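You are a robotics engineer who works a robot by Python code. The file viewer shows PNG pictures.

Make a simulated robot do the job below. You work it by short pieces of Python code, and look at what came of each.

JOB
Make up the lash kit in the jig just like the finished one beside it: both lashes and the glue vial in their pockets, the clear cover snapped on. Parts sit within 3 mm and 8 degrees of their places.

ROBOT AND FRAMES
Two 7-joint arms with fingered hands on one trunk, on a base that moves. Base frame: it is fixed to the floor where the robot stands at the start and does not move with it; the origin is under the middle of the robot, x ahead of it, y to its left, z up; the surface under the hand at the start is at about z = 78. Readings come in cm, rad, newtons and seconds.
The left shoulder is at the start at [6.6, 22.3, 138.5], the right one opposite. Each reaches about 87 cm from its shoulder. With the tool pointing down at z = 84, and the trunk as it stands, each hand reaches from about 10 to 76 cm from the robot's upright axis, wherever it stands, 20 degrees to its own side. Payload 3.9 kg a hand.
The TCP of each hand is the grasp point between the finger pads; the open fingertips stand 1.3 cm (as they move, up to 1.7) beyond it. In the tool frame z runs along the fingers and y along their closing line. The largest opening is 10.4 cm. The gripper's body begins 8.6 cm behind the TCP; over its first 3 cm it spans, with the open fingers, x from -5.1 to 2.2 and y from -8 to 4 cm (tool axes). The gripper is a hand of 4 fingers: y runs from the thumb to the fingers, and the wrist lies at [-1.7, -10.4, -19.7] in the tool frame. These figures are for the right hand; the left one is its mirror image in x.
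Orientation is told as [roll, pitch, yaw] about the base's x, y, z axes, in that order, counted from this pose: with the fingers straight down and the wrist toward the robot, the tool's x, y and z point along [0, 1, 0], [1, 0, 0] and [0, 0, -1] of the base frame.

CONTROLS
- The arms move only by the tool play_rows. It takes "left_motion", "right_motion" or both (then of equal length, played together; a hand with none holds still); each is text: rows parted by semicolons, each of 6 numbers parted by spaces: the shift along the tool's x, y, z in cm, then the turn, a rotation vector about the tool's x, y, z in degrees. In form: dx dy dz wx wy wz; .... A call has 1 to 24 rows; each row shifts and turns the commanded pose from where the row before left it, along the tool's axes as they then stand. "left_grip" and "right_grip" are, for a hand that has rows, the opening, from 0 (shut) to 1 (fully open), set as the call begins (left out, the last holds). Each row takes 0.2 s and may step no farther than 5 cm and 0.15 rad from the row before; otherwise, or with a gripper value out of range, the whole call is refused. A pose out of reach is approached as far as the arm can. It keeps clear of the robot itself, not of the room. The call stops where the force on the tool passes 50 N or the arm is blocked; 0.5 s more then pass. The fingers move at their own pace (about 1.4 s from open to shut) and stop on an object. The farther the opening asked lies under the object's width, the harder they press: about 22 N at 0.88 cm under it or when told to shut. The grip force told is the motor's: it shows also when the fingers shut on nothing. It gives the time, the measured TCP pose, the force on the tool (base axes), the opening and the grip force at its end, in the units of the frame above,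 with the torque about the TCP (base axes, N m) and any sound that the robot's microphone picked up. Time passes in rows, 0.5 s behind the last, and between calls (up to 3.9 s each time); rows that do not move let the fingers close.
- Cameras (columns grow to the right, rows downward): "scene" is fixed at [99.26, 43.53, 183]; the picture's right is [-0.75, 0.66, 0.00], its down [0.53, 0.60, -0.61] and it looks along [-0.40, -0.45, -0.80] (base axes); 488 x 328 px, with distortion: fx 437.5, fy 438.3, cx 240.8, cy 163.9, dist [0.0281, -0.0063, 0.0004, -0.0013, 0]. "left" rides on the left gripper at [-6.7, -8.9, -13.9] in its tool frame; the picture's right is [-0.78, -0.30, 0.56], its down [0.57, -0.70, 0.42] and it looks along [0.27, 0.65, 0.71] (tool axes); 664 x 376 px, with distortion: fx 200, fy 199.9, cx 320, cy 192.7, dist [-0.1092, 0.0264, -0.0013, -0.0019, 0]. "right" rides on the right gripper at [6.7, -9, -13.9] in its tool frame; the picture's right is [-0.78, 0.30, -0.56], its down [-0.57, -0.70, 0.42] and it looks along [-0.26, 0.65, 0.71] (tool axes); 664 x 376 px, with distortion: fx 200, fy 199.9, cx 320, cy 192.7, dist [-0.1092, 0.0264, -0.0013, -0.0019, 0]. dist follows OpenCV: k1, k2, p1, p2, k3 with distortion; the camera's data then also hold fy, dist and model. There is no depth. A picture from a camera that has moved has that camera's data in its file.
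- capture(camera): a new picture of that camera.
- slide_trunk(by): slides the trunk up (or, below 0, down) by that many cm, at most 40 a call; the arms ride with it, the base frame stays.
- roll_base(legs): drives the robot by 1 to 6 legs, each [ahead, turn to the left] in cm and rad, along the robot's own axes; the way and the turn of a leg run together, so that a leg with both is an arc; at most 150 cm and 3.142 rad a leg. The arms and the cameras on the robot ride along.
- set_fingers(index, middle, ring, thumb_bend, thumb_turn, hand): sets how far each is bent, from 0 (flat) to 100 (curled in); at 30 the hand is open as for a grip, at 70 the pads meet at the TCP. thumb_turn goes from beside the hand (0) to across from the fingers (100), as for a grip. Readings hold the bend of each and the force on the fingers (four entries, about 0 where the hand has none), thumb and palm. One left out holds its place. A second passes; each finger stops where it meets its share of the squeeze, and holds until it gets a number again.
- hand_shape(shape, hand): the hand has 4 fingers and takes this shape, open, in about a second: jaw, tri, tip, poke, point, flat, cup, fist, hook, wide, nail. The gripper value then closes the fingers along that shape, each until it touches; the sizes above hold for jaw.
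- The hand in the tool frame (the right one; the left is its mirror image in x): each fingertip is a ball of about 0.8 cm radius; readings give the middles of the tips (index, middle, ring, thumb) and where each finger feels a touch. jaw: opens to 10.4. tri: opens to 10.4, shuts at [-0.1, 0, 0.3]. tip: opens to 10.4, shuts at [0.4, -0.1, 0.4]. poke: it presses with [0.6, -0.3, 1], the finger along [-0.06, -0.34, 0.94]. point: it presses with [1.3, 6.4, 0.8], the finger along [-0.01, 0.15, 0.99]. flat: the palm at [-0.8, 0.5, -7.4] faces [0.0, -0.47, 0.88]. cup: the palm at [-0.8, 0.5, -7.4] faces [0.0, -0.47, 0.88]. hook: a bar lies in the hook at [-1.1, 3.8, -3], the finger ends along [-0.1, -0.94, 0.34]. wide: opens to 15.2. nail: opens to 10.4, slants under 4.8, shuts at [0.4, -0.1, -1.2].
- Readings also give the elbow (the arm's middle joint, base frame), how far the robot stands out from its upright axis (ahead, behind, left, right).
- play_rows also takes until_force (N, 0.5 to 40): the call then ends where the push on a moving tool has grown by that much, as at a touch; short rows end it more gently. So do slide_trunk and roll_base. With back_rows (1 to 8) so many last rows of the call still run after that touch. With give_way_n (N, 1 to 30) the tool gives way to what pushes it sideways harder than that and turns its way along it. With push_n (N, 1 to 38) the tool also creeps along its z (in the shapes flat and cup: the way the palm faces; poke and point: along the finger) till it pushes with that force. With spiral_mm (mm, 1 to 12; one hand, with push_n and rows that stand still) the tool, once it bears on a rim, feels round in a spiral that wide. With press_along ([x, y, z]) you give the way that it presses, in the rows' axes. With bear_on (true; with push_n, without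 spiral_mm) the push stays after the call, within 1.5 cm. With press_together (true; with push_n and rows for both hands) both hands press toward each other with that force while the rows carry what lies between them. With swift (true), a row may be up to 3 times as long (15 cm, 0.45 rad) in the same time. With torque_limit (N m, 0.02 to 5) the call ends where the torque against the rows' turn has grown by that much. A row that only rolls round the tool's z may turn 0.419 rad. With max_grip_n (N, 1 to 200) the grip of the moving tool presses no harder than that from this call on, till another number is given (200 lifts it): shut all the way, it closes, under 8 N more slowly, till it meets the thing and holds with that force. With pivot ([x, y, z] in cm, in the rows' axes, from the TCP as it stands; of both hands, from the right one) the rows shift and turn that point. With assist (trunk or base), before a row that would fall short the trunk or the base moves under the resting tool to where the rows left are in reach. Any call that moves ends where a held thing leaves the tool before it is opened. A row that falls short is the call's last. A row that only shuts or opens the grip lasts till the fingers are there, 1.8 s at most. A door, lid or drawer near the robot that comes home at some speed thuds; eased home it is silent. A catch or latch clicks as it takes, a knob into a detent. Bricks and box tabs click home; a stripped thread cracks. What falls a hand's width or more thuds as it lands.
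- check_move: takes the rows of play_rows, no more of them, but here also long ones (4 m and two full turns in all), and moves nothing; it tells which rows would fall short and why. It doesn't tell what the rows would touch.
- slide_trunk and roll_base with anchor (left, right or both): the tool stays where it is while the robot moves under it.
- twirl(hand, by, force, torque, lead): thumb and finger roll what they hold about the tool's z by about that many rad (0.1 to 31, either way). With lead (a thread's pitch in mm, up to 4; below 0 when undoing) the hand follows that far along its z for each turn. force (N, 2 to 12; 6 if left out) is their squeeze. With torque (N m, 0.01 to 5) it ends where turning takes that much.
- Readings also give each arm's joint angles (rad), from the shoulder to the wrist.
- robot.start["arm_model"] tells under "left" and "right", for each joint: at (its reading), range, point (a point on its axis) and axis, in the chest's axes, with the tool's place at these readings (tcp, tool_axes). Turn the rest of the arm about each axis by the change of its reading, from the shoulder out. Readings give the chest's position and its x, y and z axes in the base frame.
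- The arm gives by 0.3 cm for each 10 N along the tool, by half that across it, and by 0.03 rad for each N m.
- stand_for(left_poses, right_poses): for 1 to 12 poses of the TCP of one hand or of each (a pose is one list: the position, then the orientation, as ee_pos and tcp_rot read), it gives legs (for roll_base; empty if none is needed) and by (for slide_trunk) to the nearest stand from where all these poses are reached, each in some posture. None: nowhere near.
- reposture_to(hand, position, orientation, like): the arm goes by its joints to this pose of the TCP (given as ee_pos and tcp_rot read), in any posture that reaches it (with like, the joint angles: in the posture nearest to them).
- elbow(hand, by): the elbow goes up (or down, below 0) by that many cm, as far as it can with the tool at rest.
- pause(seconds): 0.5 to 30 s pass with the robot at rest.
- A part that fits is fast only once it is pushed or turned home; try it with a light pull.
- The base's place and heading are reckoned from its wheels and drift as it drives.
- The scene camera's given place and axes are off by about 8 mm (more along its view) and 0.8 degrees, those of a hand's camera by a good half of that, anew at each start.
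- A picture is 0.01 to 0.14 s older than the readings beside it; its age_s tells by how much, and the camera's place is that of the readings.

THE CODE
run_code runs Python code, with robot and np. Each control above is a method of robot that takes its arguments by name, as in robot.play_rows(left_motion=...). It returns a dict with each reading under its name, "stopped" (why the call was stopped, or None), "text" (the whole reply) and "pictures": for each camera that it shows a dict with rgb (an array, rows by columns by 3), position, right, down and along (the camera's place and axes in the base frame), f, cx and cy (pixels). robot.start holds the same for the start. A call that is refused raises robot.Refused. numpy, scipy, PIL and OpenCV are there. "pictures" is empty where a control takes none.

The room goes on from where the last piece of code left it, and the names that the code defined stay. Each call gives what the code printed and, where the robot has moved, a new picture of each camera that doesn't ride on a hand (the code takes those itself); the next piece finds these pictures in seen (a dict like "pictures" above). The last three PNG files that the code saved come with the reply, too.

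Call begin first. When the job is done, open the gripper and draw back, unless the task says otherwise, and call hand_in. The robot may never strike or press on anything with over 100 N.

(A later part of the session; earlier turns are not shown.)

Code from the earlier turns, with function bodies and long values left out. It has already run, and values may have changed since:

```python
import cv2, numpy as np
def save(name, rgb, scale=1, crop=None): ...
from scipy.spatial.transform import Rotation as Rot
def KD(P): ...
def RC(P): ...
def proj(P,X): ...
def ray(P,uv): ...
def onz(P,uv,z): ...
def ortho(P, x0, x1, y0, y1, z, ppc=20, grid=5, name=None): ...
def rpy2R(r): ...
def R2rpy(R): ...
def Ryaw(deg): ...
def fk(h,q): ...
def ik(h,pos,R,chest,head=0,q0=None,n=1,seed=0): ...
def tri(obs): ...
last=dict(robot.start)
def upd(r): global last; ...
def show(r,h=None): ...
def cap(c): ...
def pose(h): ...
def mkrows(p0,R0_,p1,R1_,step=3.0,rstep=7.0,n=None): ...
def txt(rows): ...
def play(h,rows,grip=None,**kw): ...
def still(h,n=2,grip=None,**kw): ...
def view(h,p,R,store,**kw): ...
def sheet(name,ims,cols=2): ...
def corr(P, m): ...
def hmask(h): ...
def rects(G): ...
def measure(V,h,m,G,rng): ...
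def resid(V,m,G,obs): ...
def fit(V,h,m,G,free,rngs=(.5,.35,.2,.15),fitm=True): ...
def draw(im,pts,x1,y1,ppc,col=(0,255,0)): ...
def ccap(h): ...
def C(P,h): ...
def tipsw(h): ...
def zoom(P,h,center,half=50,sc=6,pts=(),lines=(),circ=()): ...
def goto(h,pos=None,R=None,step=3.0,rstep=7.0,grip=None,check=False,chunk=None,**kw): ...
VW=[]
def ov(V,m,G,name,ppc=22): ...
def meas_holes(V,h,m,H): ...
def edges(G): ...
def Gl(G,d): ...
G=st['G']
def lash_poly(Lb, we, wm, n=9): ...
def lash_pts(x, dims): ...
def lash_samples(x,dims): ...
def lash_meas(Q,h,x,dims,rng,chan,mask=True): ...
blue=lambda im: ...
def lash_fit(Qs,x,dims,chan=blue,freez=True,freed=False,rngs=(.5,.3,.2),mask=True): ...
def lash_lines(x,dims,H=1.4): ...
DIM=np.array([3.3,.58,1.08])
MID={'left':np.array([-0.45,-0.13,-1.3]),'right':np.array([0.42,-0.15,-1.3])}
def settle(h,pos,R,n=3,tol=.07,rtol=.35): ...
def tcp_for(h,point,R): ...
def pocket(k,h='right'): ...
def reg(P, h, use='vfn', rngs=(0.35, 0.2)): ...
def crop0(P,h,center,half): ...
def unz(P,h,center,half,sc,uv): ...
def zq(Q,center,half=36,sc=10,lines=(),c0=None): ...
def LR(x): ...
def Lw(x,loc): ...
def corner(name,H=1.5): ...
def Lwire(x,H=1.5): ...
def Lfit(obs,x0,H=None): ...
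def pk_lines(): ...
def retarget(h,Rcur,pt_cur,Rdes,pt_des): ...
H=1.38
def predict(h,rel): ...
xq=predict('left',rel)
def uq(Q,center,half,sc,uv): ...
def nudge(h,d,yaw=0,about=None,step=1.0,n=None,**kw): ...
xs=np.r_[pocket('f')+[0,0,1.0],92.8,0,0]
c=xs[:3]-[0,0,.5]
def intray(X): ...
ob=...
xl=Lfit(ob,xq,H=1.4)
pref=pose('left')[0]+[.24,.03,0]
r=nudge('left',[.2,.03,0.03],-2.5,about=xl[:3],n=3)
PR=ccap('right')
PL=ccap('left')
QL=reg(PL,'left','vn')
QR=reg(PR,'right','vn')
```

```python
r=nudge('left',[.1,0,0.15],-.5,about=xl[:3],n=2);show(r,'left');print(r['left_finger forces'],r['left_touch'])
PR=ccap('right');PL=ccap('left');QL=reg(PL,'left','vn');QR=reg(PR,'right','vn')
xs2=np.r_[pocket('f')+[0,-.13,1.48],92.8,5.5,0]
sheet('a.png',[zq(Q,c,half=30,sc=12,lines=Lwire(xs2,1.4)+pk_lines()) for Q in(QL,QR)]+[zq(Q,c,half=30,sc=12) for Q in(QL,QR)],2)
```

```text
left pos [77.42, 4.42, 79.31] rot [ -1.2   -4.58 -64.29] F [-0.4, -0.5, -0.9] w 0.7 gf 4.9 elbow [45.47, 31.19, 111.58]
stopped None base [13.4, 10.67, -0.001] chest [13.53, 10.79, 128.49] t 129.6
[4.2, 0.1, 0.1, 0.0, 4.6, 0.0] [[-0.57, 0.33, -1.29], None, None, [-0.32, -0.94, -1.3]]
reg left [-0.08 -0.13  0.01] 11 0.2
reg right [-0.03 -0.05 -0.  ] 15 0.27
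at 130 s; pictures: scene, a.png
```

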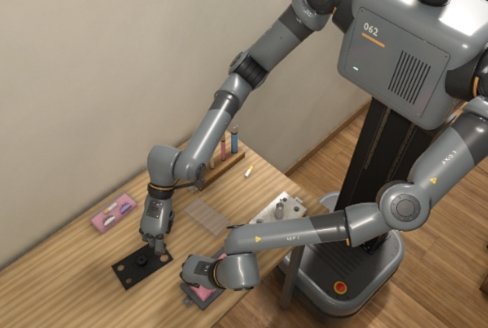

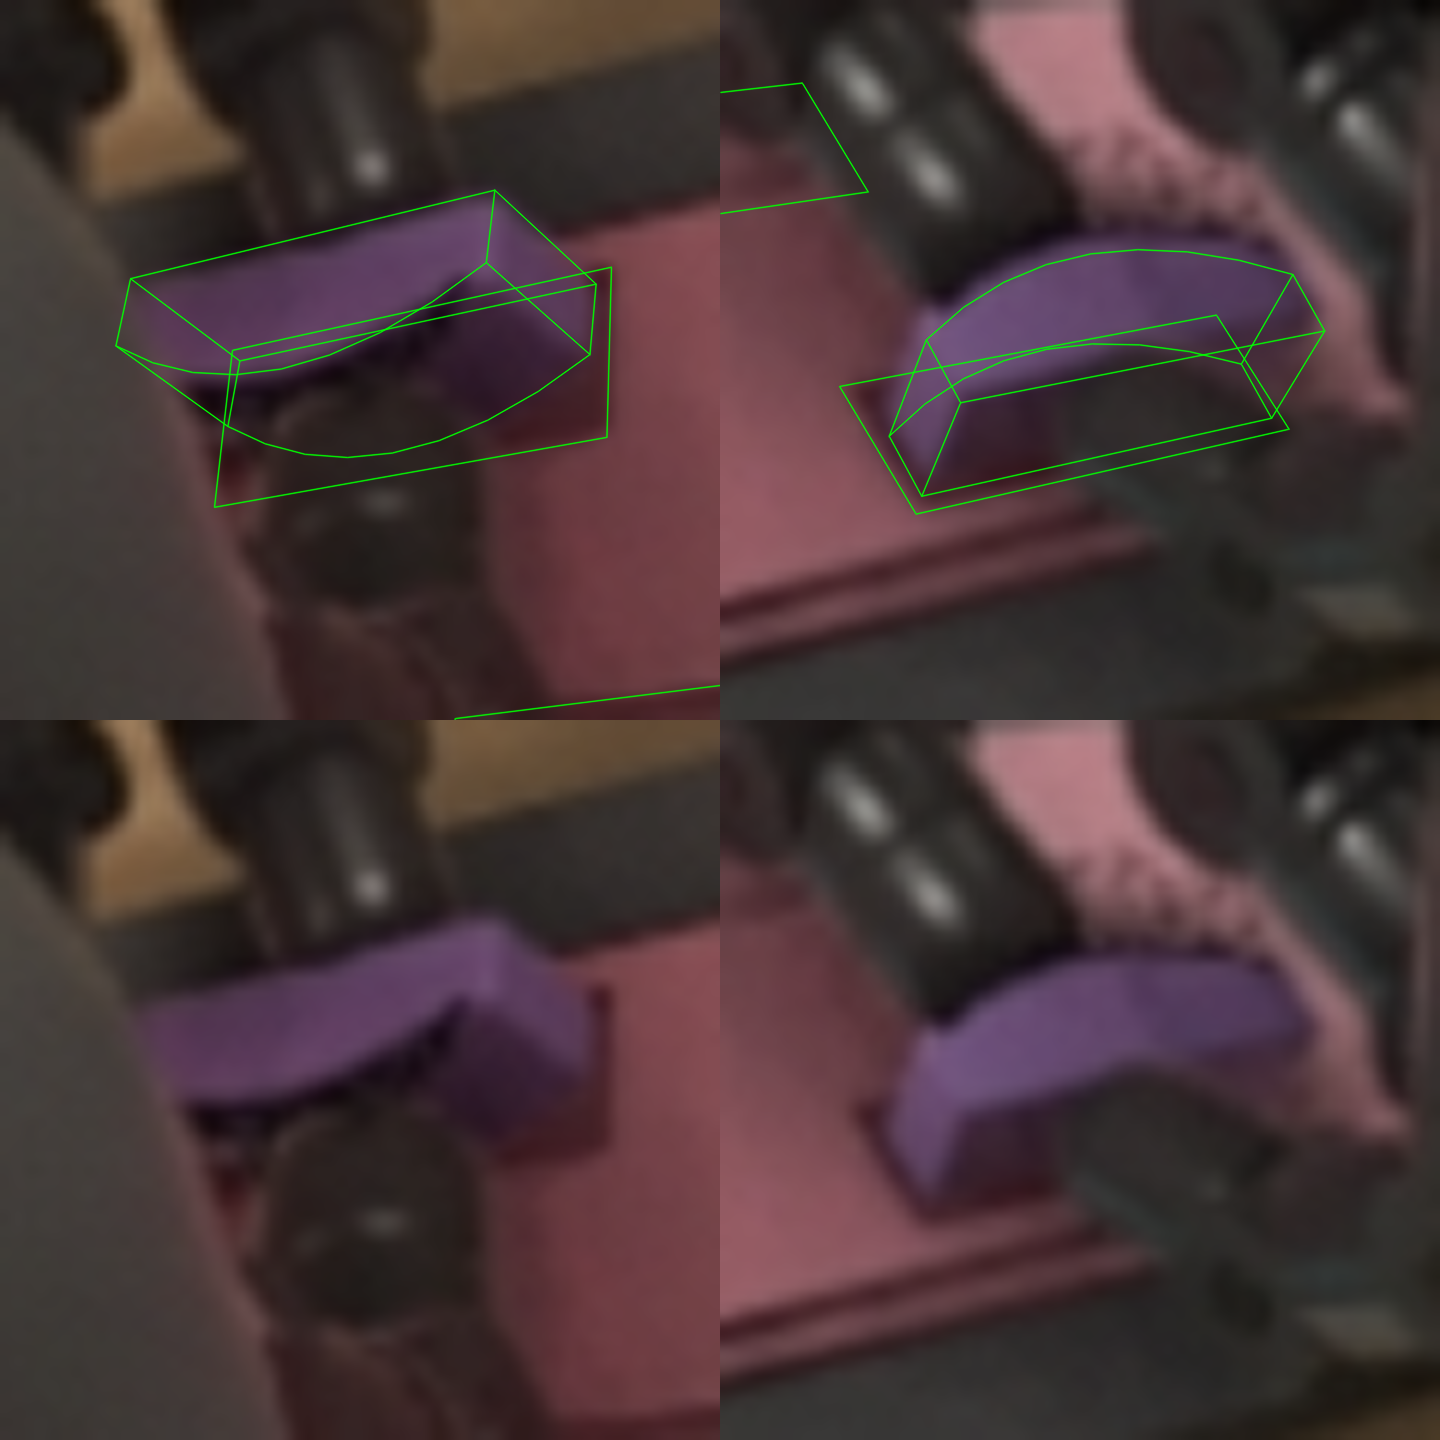

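```python
r=nudge('left',[0,0,-0.12],n=2);show(r,'left');print(r['left_finger forces'])
r=still('left',5,grip=.16);show(r,'left');print(r['left_finger forces'])
PR=ccap('right');PL=ccap('left');QL=reg(PL,'left','vn');QR=reg(PR,'right','vn')
sheet('a.png',[zq(Q,c,half=30,sc=12,lines=Lwire(xs,1.4)+pk_lines()) for Q in(QL,QR)]+[zq(Q,c,half=30,sc=12) for Q in(QL,QR)],2)
```

```text
left pos [77.39, 4.45, 79.17] rot [ -1.2   -4.58 -64.29] F [-0.1, -0.4, 0.4] w 0.7 gf 5.0 elbow [45.24, 31.02, 112.24]
stopped None base [13.4, 10.67, -0.001] chest [13.54, 10.79, 128.49] t 130.1
[4.2, 0.0, 0.1, 0.0, 4.7, 0.1]
left pos [77.4, 4.48, 79.16] rot [ -1.2   -4.58 -64.29] F [-0.1, 0.5, 0.6] w 1.89 gf 0.0 elbow [45.24, 31.02, 112.24]
stopped None base [13.4, 10.67, -0.001] chest [13.54, 10.79, 128.49] t 131.9
[0.0, 0.1, 0.0, 0.1, 0.1, 0.1]
reg left [-0.01 -0.06  0.01] 11 0.23
reg right [-0.02 -0.05 -0.  ] 15 0.34
at 132 s; pictures: scene, a.png
```

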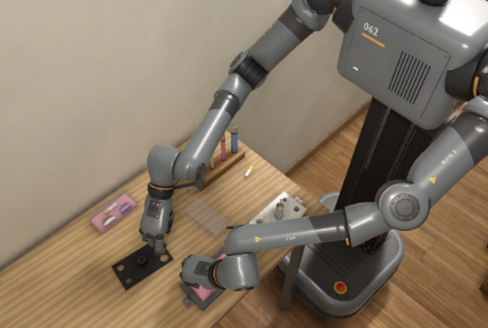

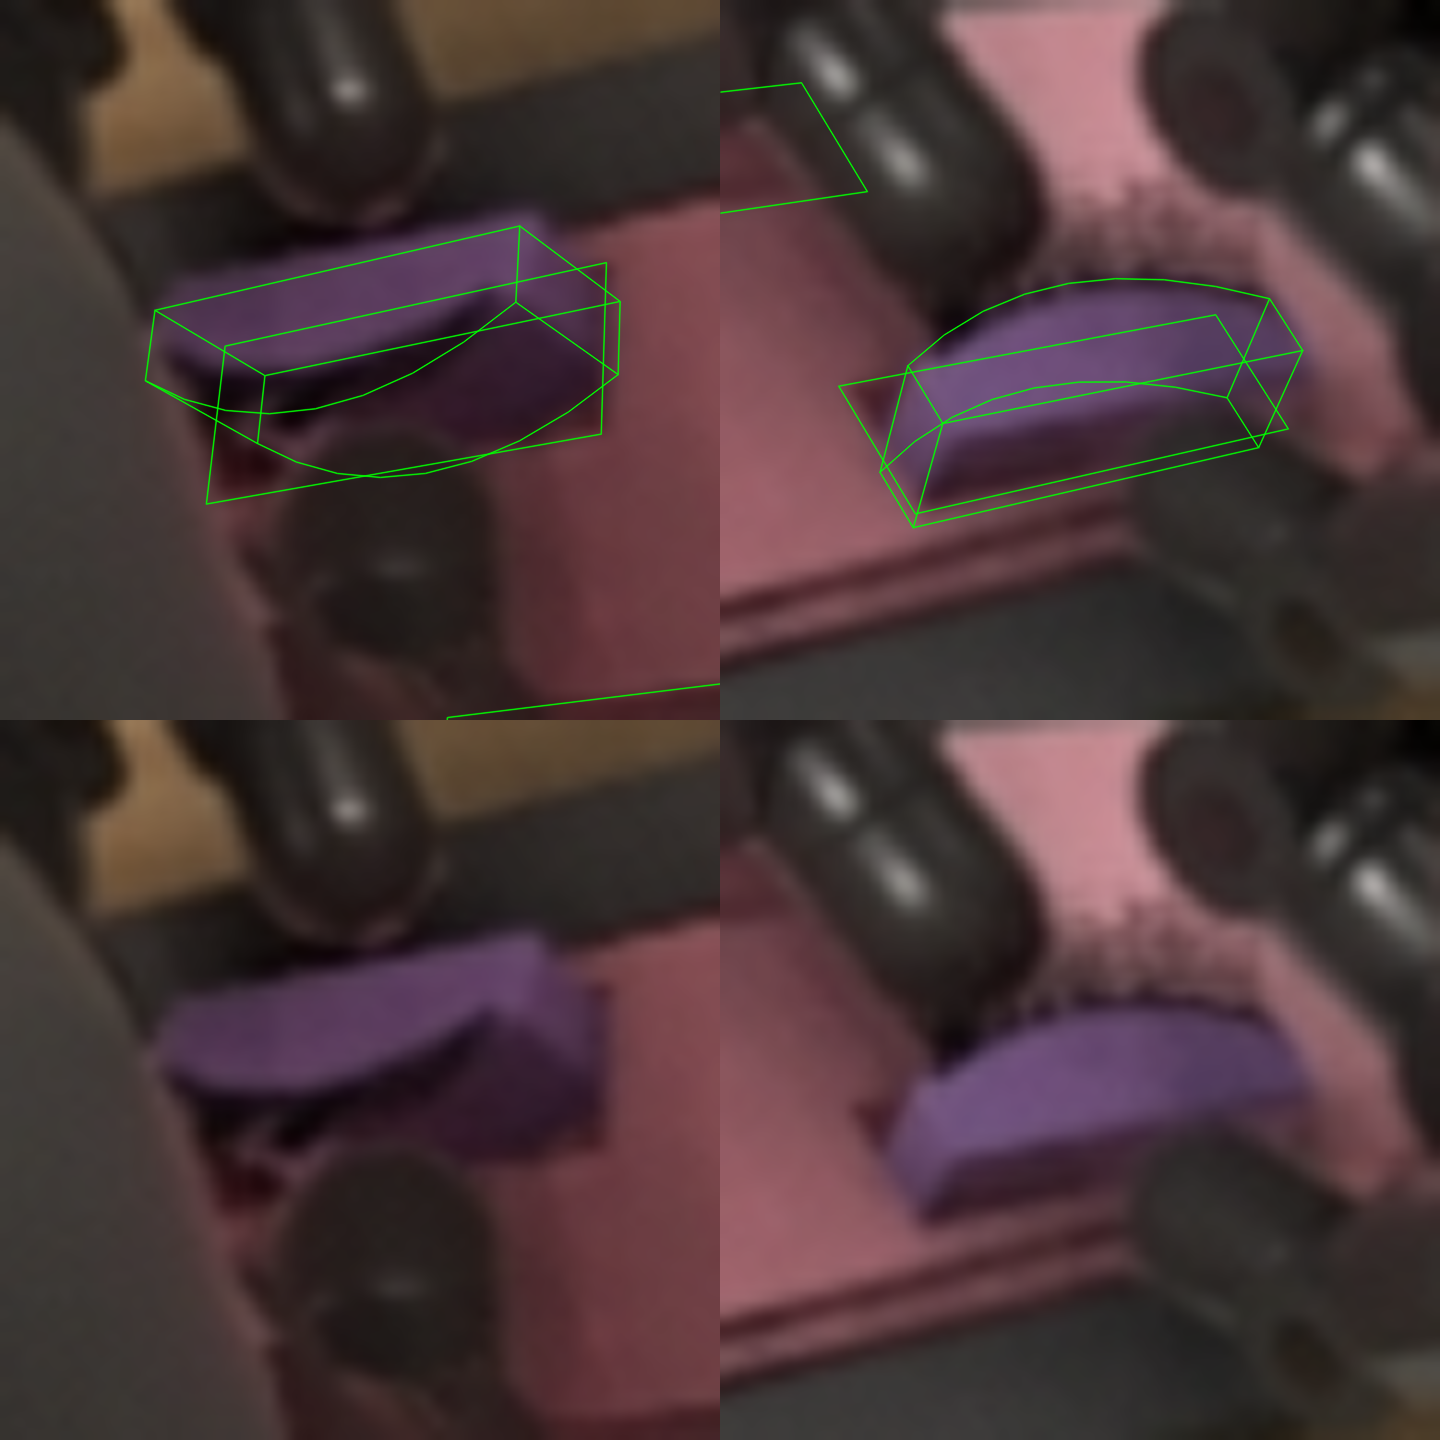

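```python
r=still('left',3,grip=.24)
r=nudge('left',[0,0,3.5],step=.7);r=nudge('left',[3,0,0],step=1)
show(r,'left')
PR=ccap('right');PL=ccap('left');QL=reg(PL,'left','vn');QR=reg(PR,'right','vn')
sheet('a.png',[zq(Q,c,half=30,sc=12,lines=Lwire(xs,1.4)+pk_lines()) for Q in(QL,QR)]+[zq(Q,c,half=30,sc=12) for Q in(QL,QR)],2)
```

```text
left pos [80.53, 4.31, 82.73] rot [ -1.26  -4.53 -64.4 ] F [-0.4, -0.6, -0.5] w 2.62 gf 0.2 elbow [46.83, 28.18, 115.18]
stopped None base [13.4, 10.67, -0.001] chest [13.49, 10.8, 128.46] t 135.3
reg left [-0.17  0.05  0.01] 16 0.3
reg right [-0.03 -0.02 -0.  ] 16 0.21
at 135 s; pictures: scene, a.png
```

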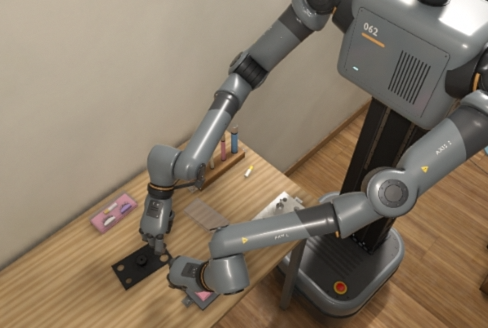

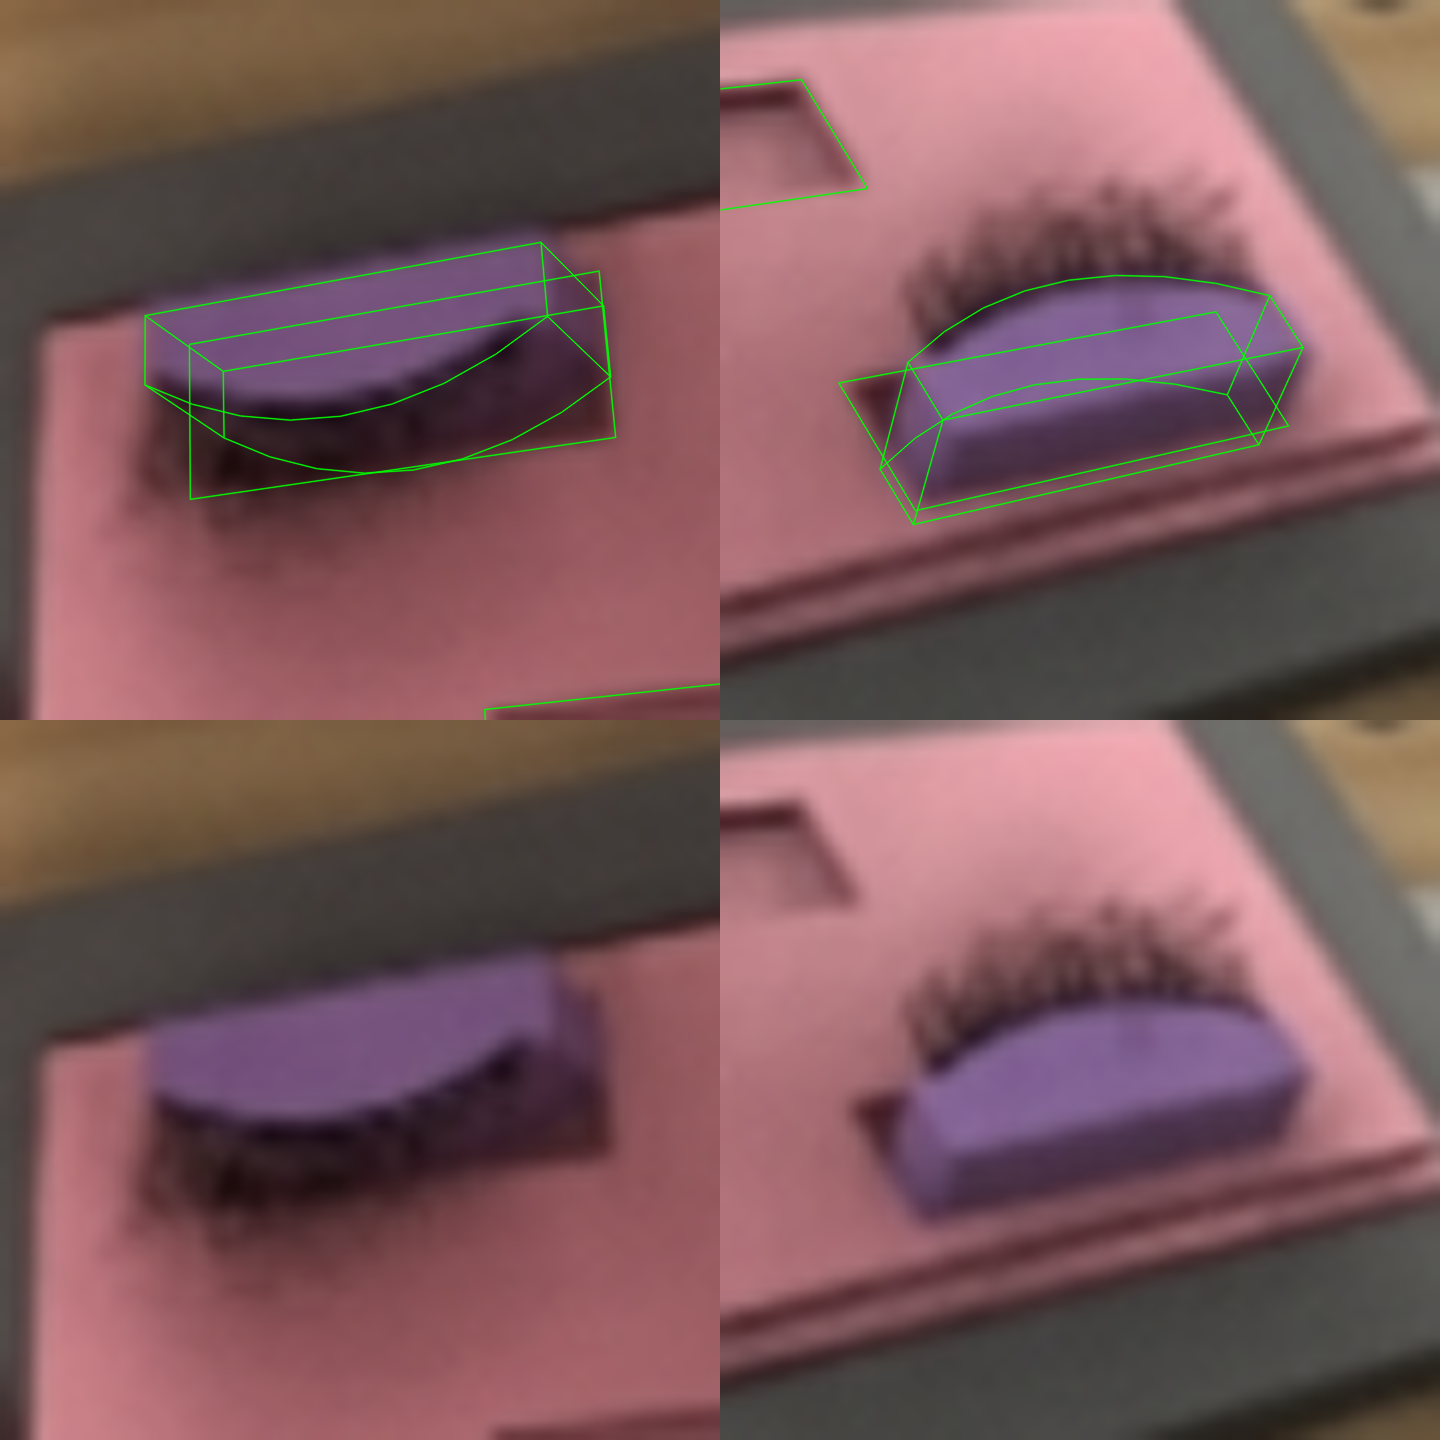

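```python
goto('right',[76,-14,92],0)
goto('left',[80,8,86],-45,step=2)
goto('left',[74,12,84],rpy2R(np.radians([0,-25,0])),step=2)
PL2=ccap('left');QL2=reg(PL2,'left','vn');print(QL2['position'])
ob=[(QL,n,uq(QL,c,30,12,uv)) for n,uv in dict(nbt=(545,228),nft=(545,302),fbt=(148,303),fft=(150,370)).items()]
ob+=[(QR,n,uq(QR,c,30,12,uv)) for n,uv in dict(nbt=(235,435),nft=(195,360),fbt=(595,357),fft=(562,303)).items()]
xl=Lfit(ob,xs,H=1.4);print(xl,intray(xl[:3]))
xu=xl.copy();xu[4:6]=0
sheet('a.png',[zq(QL2,c,half=25,sc=14,lines=Lwire(xu,1.4)+pk_lines()),zq(QL2,c,half=25,sc=14)],2);save('b.png',PL2['rgb'],2)
```

```text
reg left [0.06 0.01 0.02] 16 0.29
[59.01  5.13 93.51]
res px 0.29
[77.02  4.66 80.69 92.48  3.79  0.32  1.5 ] [ 2.73 -1.73  1.03]
at 140 s; pictures: scene, a.png, b.png
```

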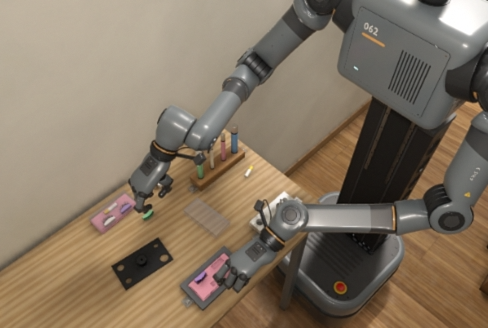

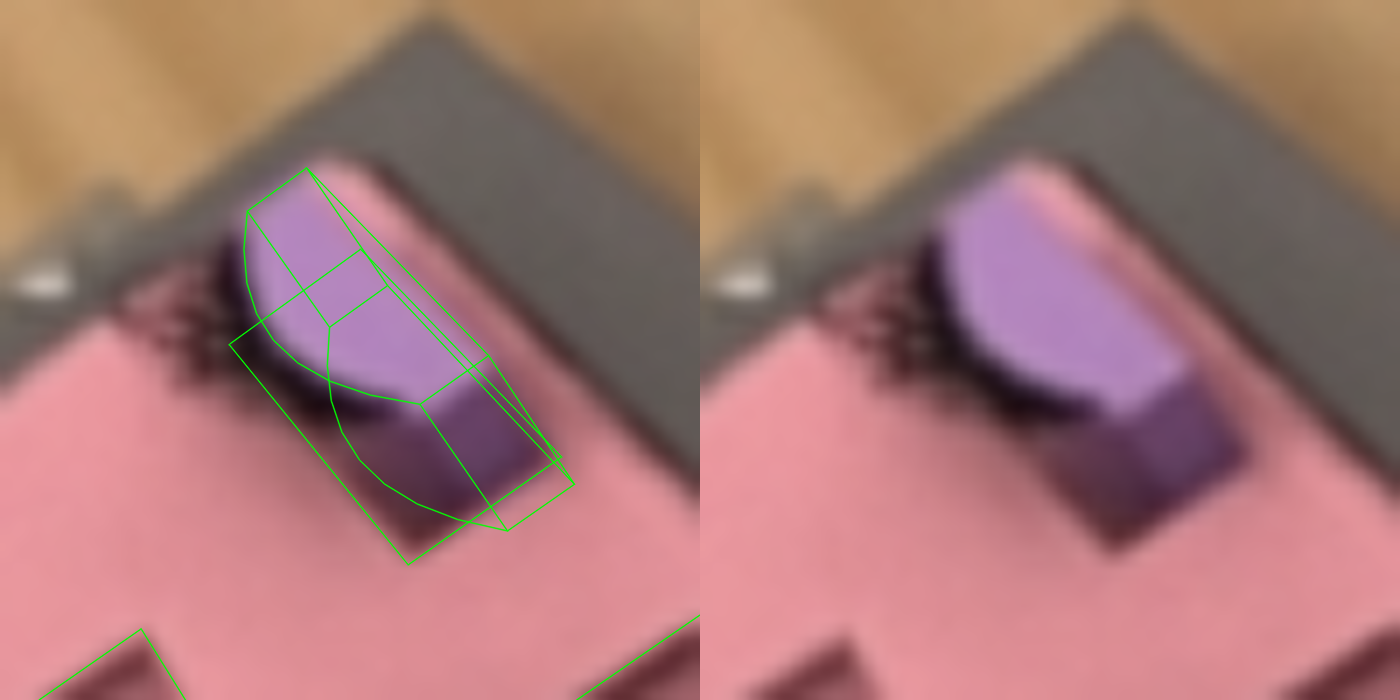

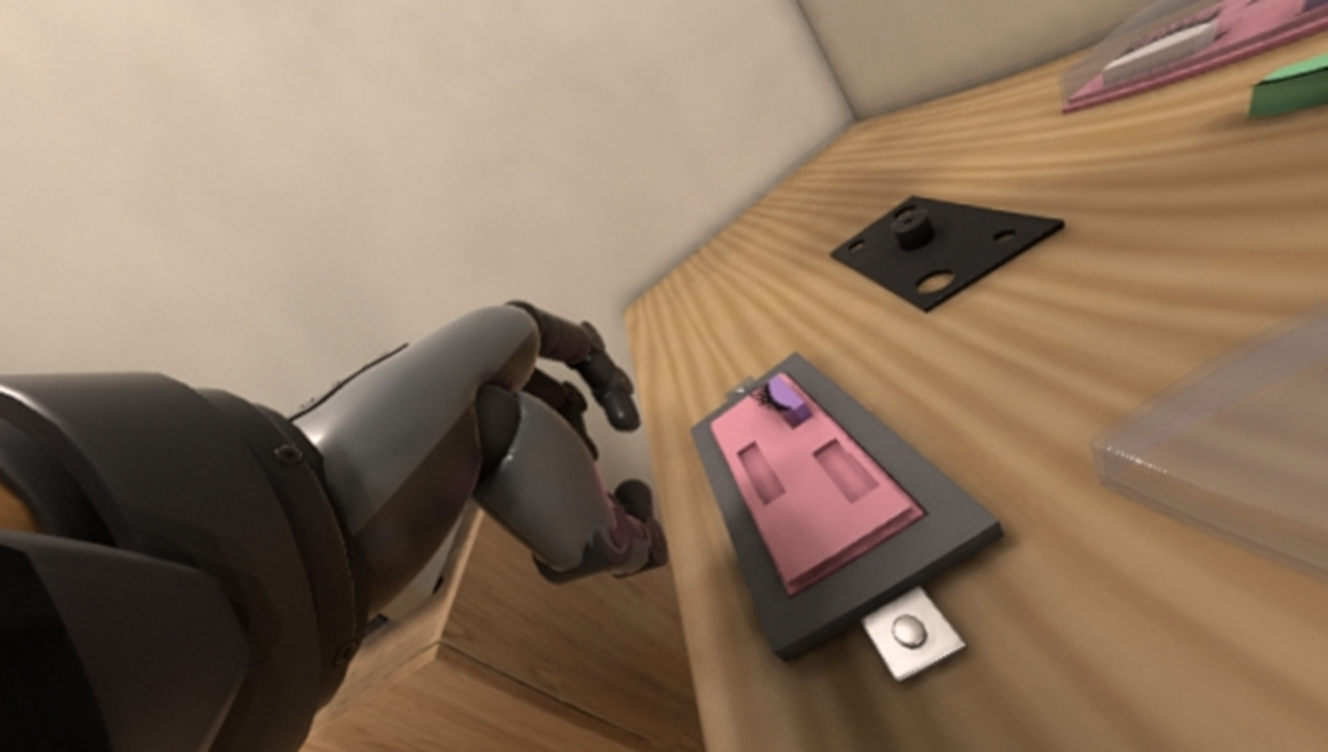

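```python
goto('left',[72,14,90],rpy2R(np.radians([0,-20,0])))
goto('left',[68,22,92],-20)
def Rgrip(h,line_yaw,lean=0,off=None):
    off=(19 if h=='right' else -21) if off is None else off
    t=np.radians(line_yaw)
    return Rot.from_rotvec(np.radians(lean)*np.array([np.cos(t),np.sin(t),0])).as_matrix()@Ryaw(line_yaw-off)
xw2,_,e=lash_fit([(C(P,'right'),'right') for P in VW[2:]],[66.8,-26.9,79.5,-61.3],DIM,freez=False);print(xw2,e)
Rg=Rgrip('right',-61.3,-15);print('hand back direction',-Rg[:,2])
pg=tcp_for('right',[xw2[0],xw2[1],79.12],Rg);print(pg)
r=upd(robot.slide_trunk(by=3,anchor='both'))
goto('right',[72,-20,94],-60)
still('right',3,grip=.31)
goto('right',pg+[0,0,12],Rg,check=True);goto('right',pg,Rg,check=True)
r=goto('right',pg+[1,1,12],Rg);show(r,'right')
r=goto('right',pg+[0,0,6],Rg,step=1);show(r,'right')
P=ccap('right');save('a.png',P['rgb'],2)
save('c.png',cap('scene')['rgb'],6,(120,80,280,240))
```

```text
[ 66.91 -26.92  79.5  -61.27] (22, 0.027)
hand back direction [0.23 0.12 0.97]
[ 66.24 -27.29  77.98]
every row is in reach
right fingertips at the last pose, as now bent (base frame): [[67.8, -29.1, 91.1], [66.2, -26.4, 94.8], [64.5, -26.2, 96.0], [66.2, -24.4, 91.1]]
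every row is in reach
right fingertips at the last pose, as now bent (base frame): [[67.8, -29.1, 79.1], [66.2, -26.4, 82.7], [64.5, -26.2, 84.0], [66.2, -24.5, 79.1]]
right pos [67.27, -25.95, 89.96] rot [-14.21  -4.58 -79.81] F [0.7, -0.4, 0.8] w 3.16 gf 0.0 elbow [33.99, -17.39, 106.04]
stopped None base [13.4, 10.67, -0.001] chest [13.52, 10.62, 131.47] t 149.4
right pos [66.36, -27.35, 84.06] rot [-14.09  -4.87 -79.93] F [-0.8, -0.6, 0.6] w 3.16 gf 0.0 elbow [32.89, -17.39, 105.73]
stopped None base [13.4, 10.67, -0.001] chest [13.48, 10.65, 131.47] t 151.3
at 151 s; pictures: scene, a.png, c.png
```

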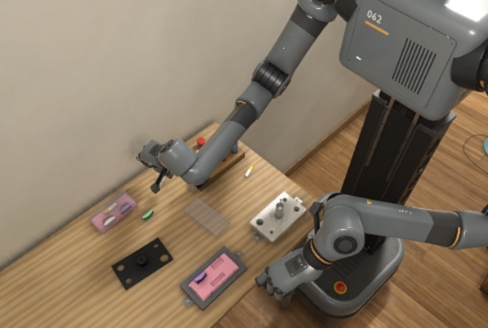

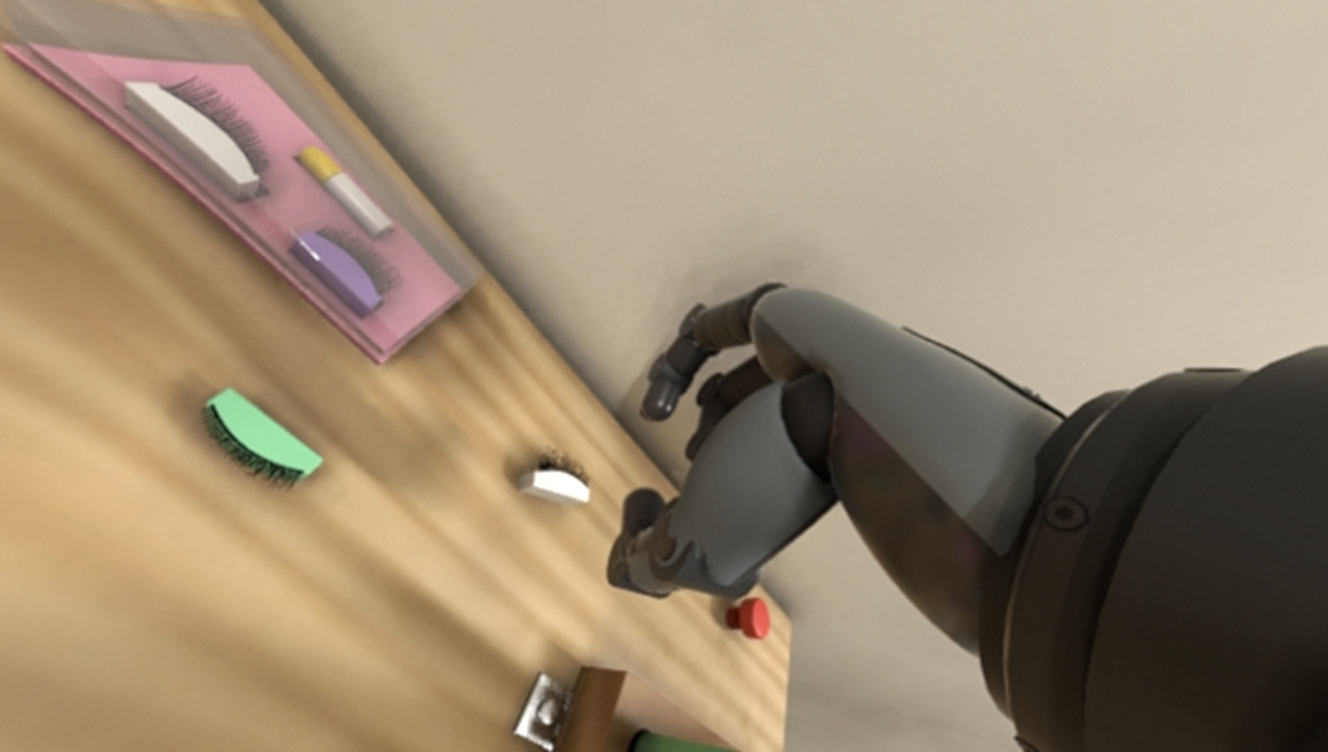

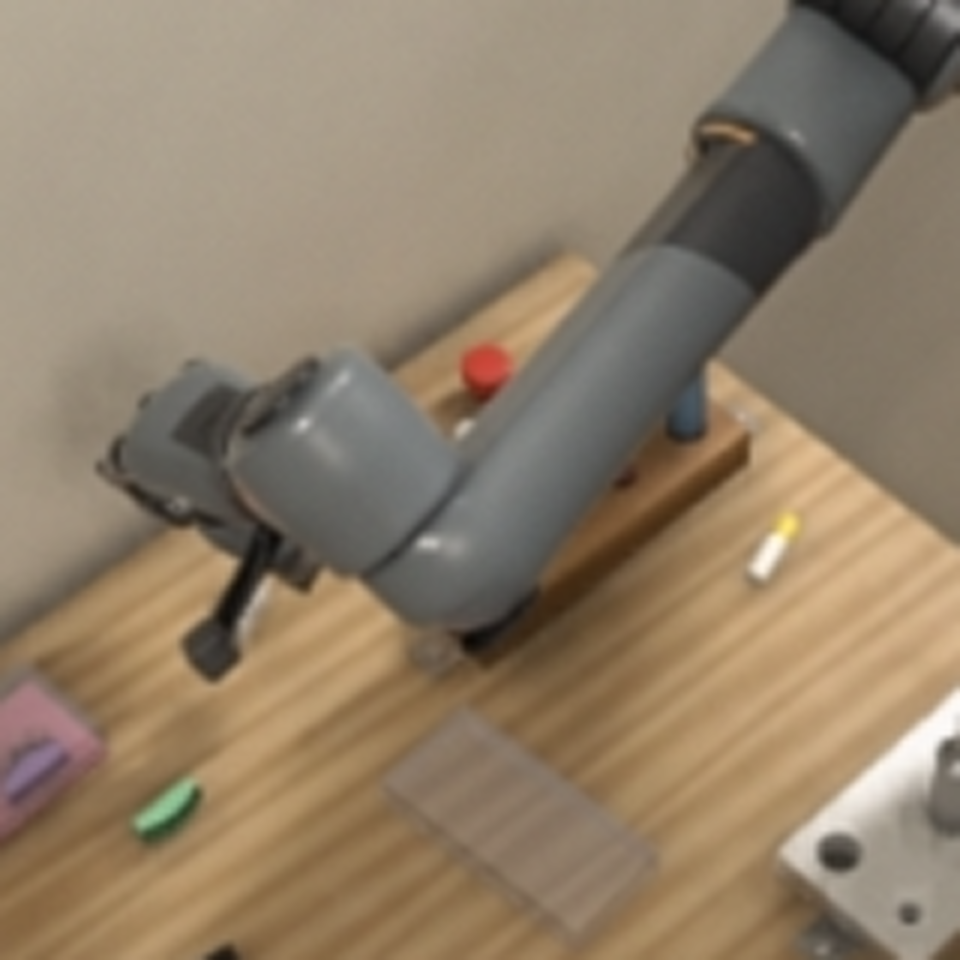

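```python
goto('left',[68,14,88],rpy2R(np.radians([0,-20,-70])))
r=goto('right',pg+[0,0,3],Rg,step=.6,until_force=4);show(r,'right')
P=ccap('right');PL=ccap('left');save('b.png',PL['rgb'],2)
x1,_,e=lash_fit([(C(P,'right'),'right')],[66.9,-26.9,79.45,-61.3],DIM,freez=False,mask=False);print(x1,e)
T=tipsw('right')
sheet('a.png',[zoom(P,'right',x1[:3],half=50,sc=7,lines=lash_lines(x1,DIM,1.4),circ=[(T[0],.8),(T[3],.8)]),zoom(PL,'left',[59,-19,90],half=70,sc=5)],2)
```

```text
right pos [65.97, -27.51, 81.04] rot [-13.98  -5.1  -79.3 ] F [0.7, -0.1, -0.4] w 3.16 gf 0.1 elbow [33.1, -17.08, 105.35]
stopped None base [13.4, 10.67, -0.001] chest [13.46, 10.66, 131.47] t 155.0
[ 67.09 -26.84  79.45 -60.71] (22, 0.026)
at 155 s; pictures: scene, b.png, a.png
```

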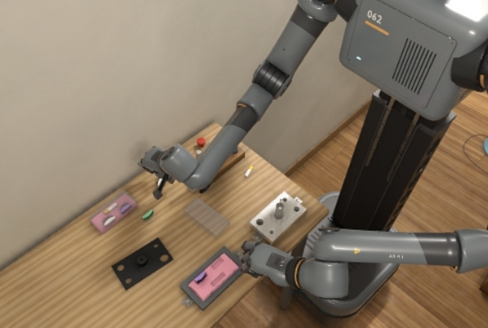

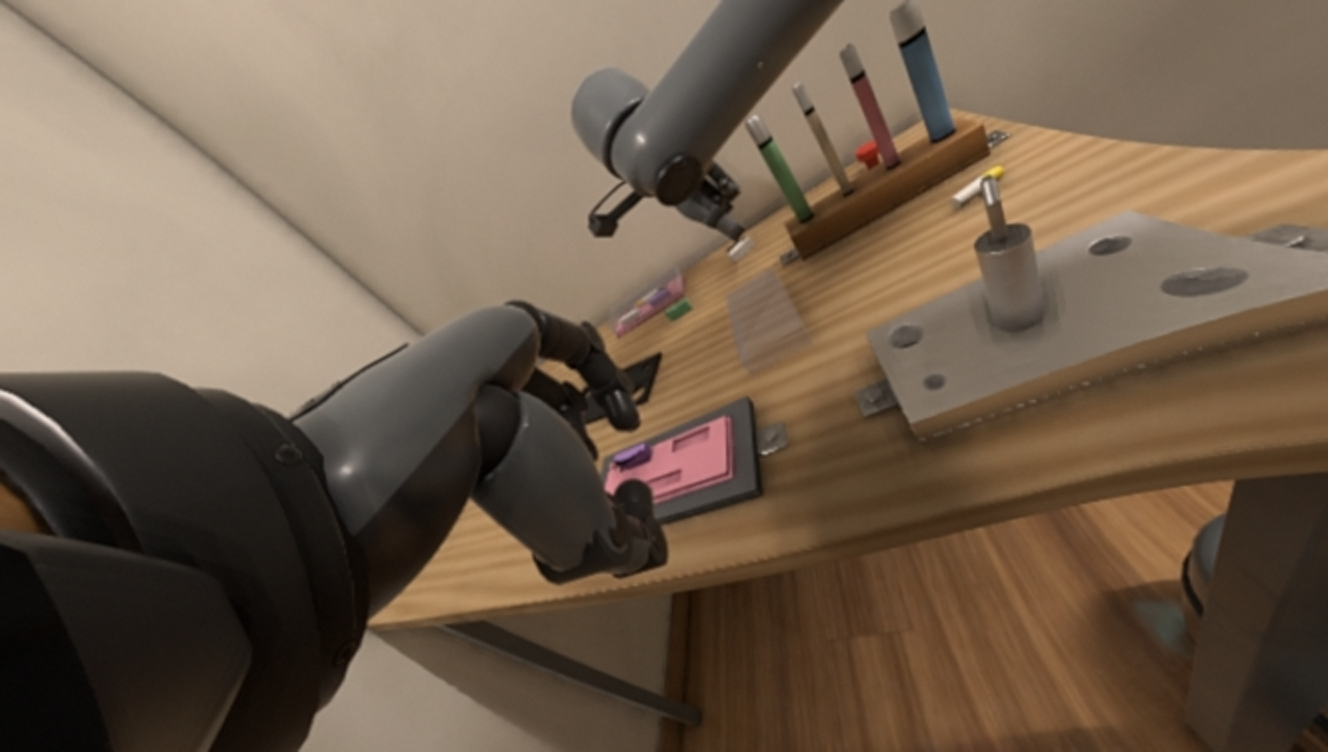

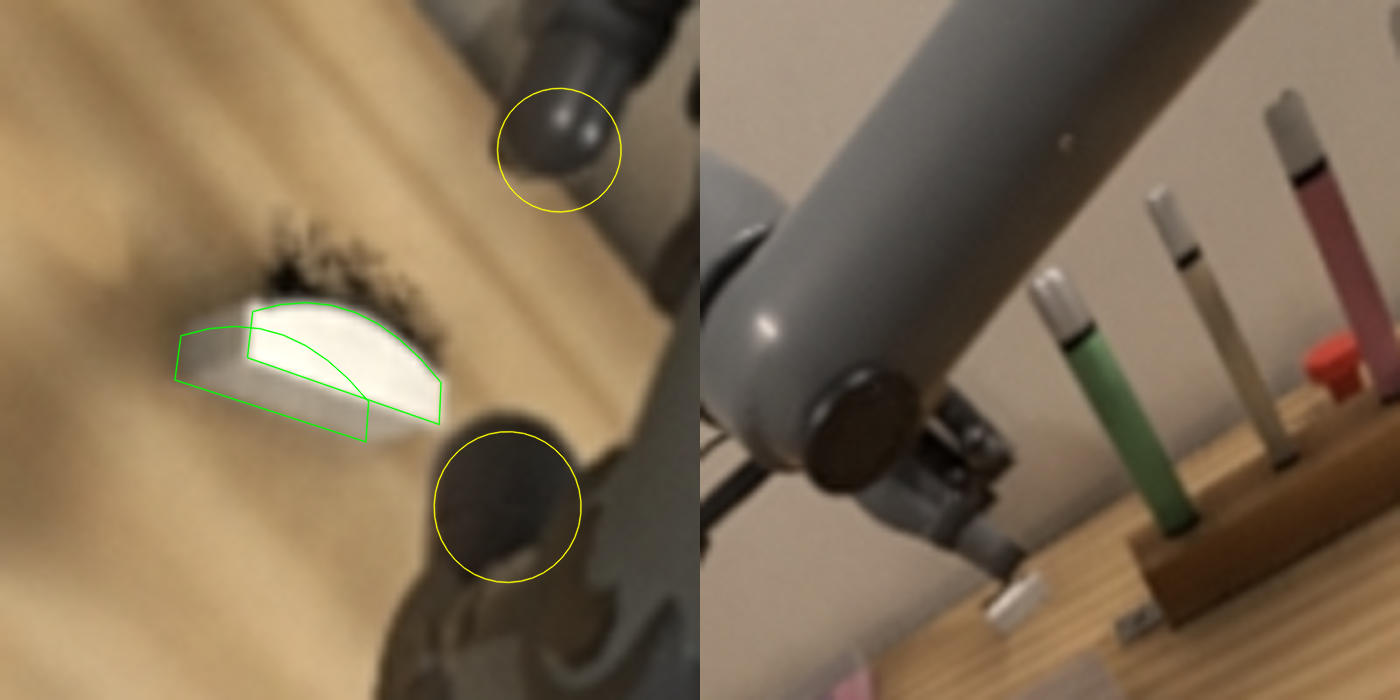

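```python
MID['right']=np.array([0.47,0.0,-1.28])
pg=tcp_for('right',[x1[0],x1[1],79.13],Rg);print(pg)
settle('right',pg+[0,0,2.5],Rg,n=1)
r=goto('right',pg,Rg,step=.3,until_force=3);print(settle('right',pg,Rg,n=2,tol=.12));show(last,'right')
P=ccap('right');T=tipsw('right');print(T)
x2,_,e=lash_fit([(C(P,'right'),'right')],x1,DIM,freez=False,mask=False);print(x2,e)
sheet('a.png',[zoom(P,'right',x2[:3],half=40,sc=9,lines=lash_lines(x2,DIM,1.4),circ=[(T[0],.8),(T[3],.8)])],1)
```

```text
[ 66.35 -27.07  78.01]
[ 0.01  0.04 -0.04]
right pos [66.36, -27.03, 77.97] rot [-13.81  -4.81 -79.41] F [0.8, 0.5, 0.6] w 3.17 gf 0.2 elbow [34.1, -15.79, 105.73]
stopped None base [13.4, 10.67, -0.001] chest [13.48, 10.72, 131.52] t 159.2
[[ 67.83 -28.98  78.97]
 [ 66.24 -26.3   82.7 ]
 [ 64.43 -26.16  83.86]
 [ 66.28 -24.39  79.  ]]
[ 67.11 -26.71  79.45 -60.94] (19, 0.031)
at 159 s; pictures: scene, a.png
```

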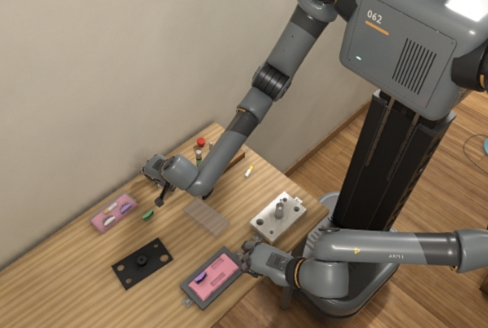

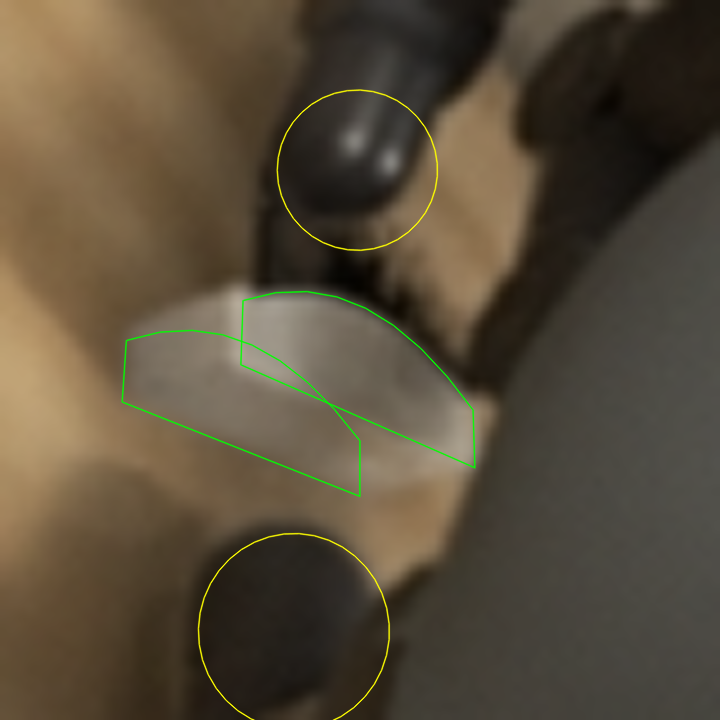

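```python
nudge('right',[-.04,.08,.1],n=1)
r=still('right',10,grip=0.0,max_grip_n=5);show(r,'right');print(r['right_finger forces'],r['right_fingertips'],r['right_touch'])
P0=ccap('right')
r=nudge('right',[0,0,4],step=.8);show(r,'right');print(r['right_finger forces'],r['right_touch'])
P=ccap('right');T=tipsw('right')
sheet('a.png',[zoom(P0,'right',x2[:3],half=40,sc=9,lines=lash_lines(x2,DIM,1.4)),zoom(P,'right',x2[:3]+[0,0,4],half=40,sc=9)],2)
```

```text
right pos [66.36, -26.98, 77.92] rot [-13.81  -4.81 -79.41] F [-0.1, 0.3, 0.3] w 0.5 gf 4.9 elbow [33.85, -15.93, 105.92]
stopped None base [13.4, 10.67, -0.001] chest [13.49, 10.73, 131.52] t 162.6
[5.3, 0.0, 0.0, 0.0, 5.0, 0.1] [[0.78, 0.6, -1.07], [-1.11, -0.3, -5.51], [-2.98, -0.6, -6.17], [0.0, -1.63, -1.25]] [[0.54, 0.23, -1.09], None, None, [0.17, -0.96, -1.28]]
right pos [66.21, -27.06, 81.89] rot [-13.75  -4.81 -79.41] F [-0.3, 0.1, -0.3] w 0.54 gf 4.8 elbow [32.95, -17.04, 105.91]
stopped None base [13.4, 10.67, -0.001] chest [13.56, 10.77, 131.54] t 164.0
[5.9, 0.0, 0.0, 0.0, 5.6, 0.0] [[0.43, 0.26, -0.94], None, None, [0.23, -1.02, -1.31]]
at 164 s; pictures: scene, a.png
```

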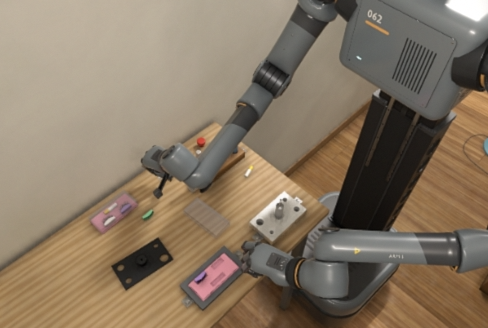

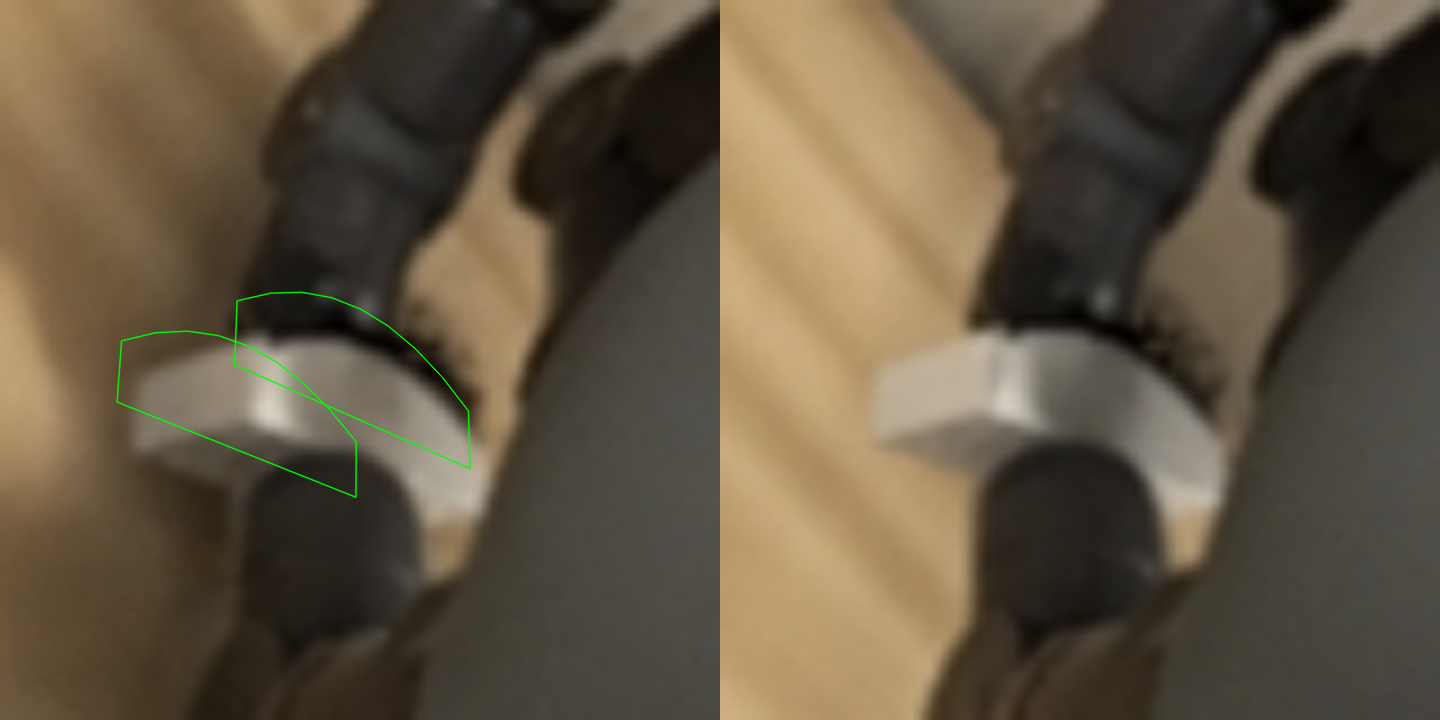

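```python
goto('left',[73,19,86],-30)
r=goto('right',[70,-23,87],Rg,step=2)
r=goto('right',[74,-13,87],Rgrip('right',-15,-15),step=2,rstep=5);show(r,'right')
r=goto('right',[74,-3,86],Rgrip('right',45,-15),step=2,rstep=5);show(r,'right')
MID['right']=np.array([0.4,-0.4,-1.2])
Rp=Rgrip('right',92.8,-15)
r=goto('right',tcp_for('right',pocket('n')+[0,0,3.5],Rp),Rp,step=2,rstep=5);show(r,'right');print(r['right_finger forces'],r['right_touch'])
r=goto('left',[73,17.5,82.5],-30,step=2)
PR=ccap('right');PL=ccap('left');T=tipsw('right');c=(T[0]+T[3])/2
QL=reg(PL,'left','vn');QR=reg(PR,'right','vn')
sheet('a.png',[zq(Q,c,half=30,sc=12) for Q in(QL,QR)],2);sheet('b.png',[PL['rgb'],PR['rgb']])
```

```text
right pos [74.22, -13.16, 87.01] rot [-14.38  -4.87 -33.17] F [0.7, -0.2, 0.4] w 0.59 gf 5.1 elbow [33.77, -16.74, 106.01]
stopped None base [13.4, 10.67, -0.001] chest [13.62, 10.84, 131.47] t 171.1
right pos [74.1, -3.01, 86.11] rot [-14.32  -4.81  26.47] F [-0.2, 0.7, -0.3] w 0.6 gf 5.3 elbow [31.96, -23.85, 107.45]
stopped None base [13.4, 10.67, -0.001] chest [13.64, 10.86, 131.57] t 175.4
elbow lowered [33.53, -23.88, 108.57]
right pos [72.34, 4.63, 82.03] rot [-14.21  -4.81  74.37] F [-0.4, -0.7, 0.4] w 0.6 gf 4.3 elbow [37.54, -24.43, 111.54]
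stopped None base [13.4, 10.67, -0.001] chest [13.55, 10.7, 131.56] t 180.1
[5.4, 0.1, 0.0, 0.0, 5.3, 0.1] [[0.6, 0.28, -1.12], None, None, [0.39, -0.89, -1.41]]
reg left [ 0.02 -0.27  0.01] 15 0.28
reg right [0.13 0.01 0.  ] 6 0.15
at 181 s; pictures: scene, a.png, b.png
```

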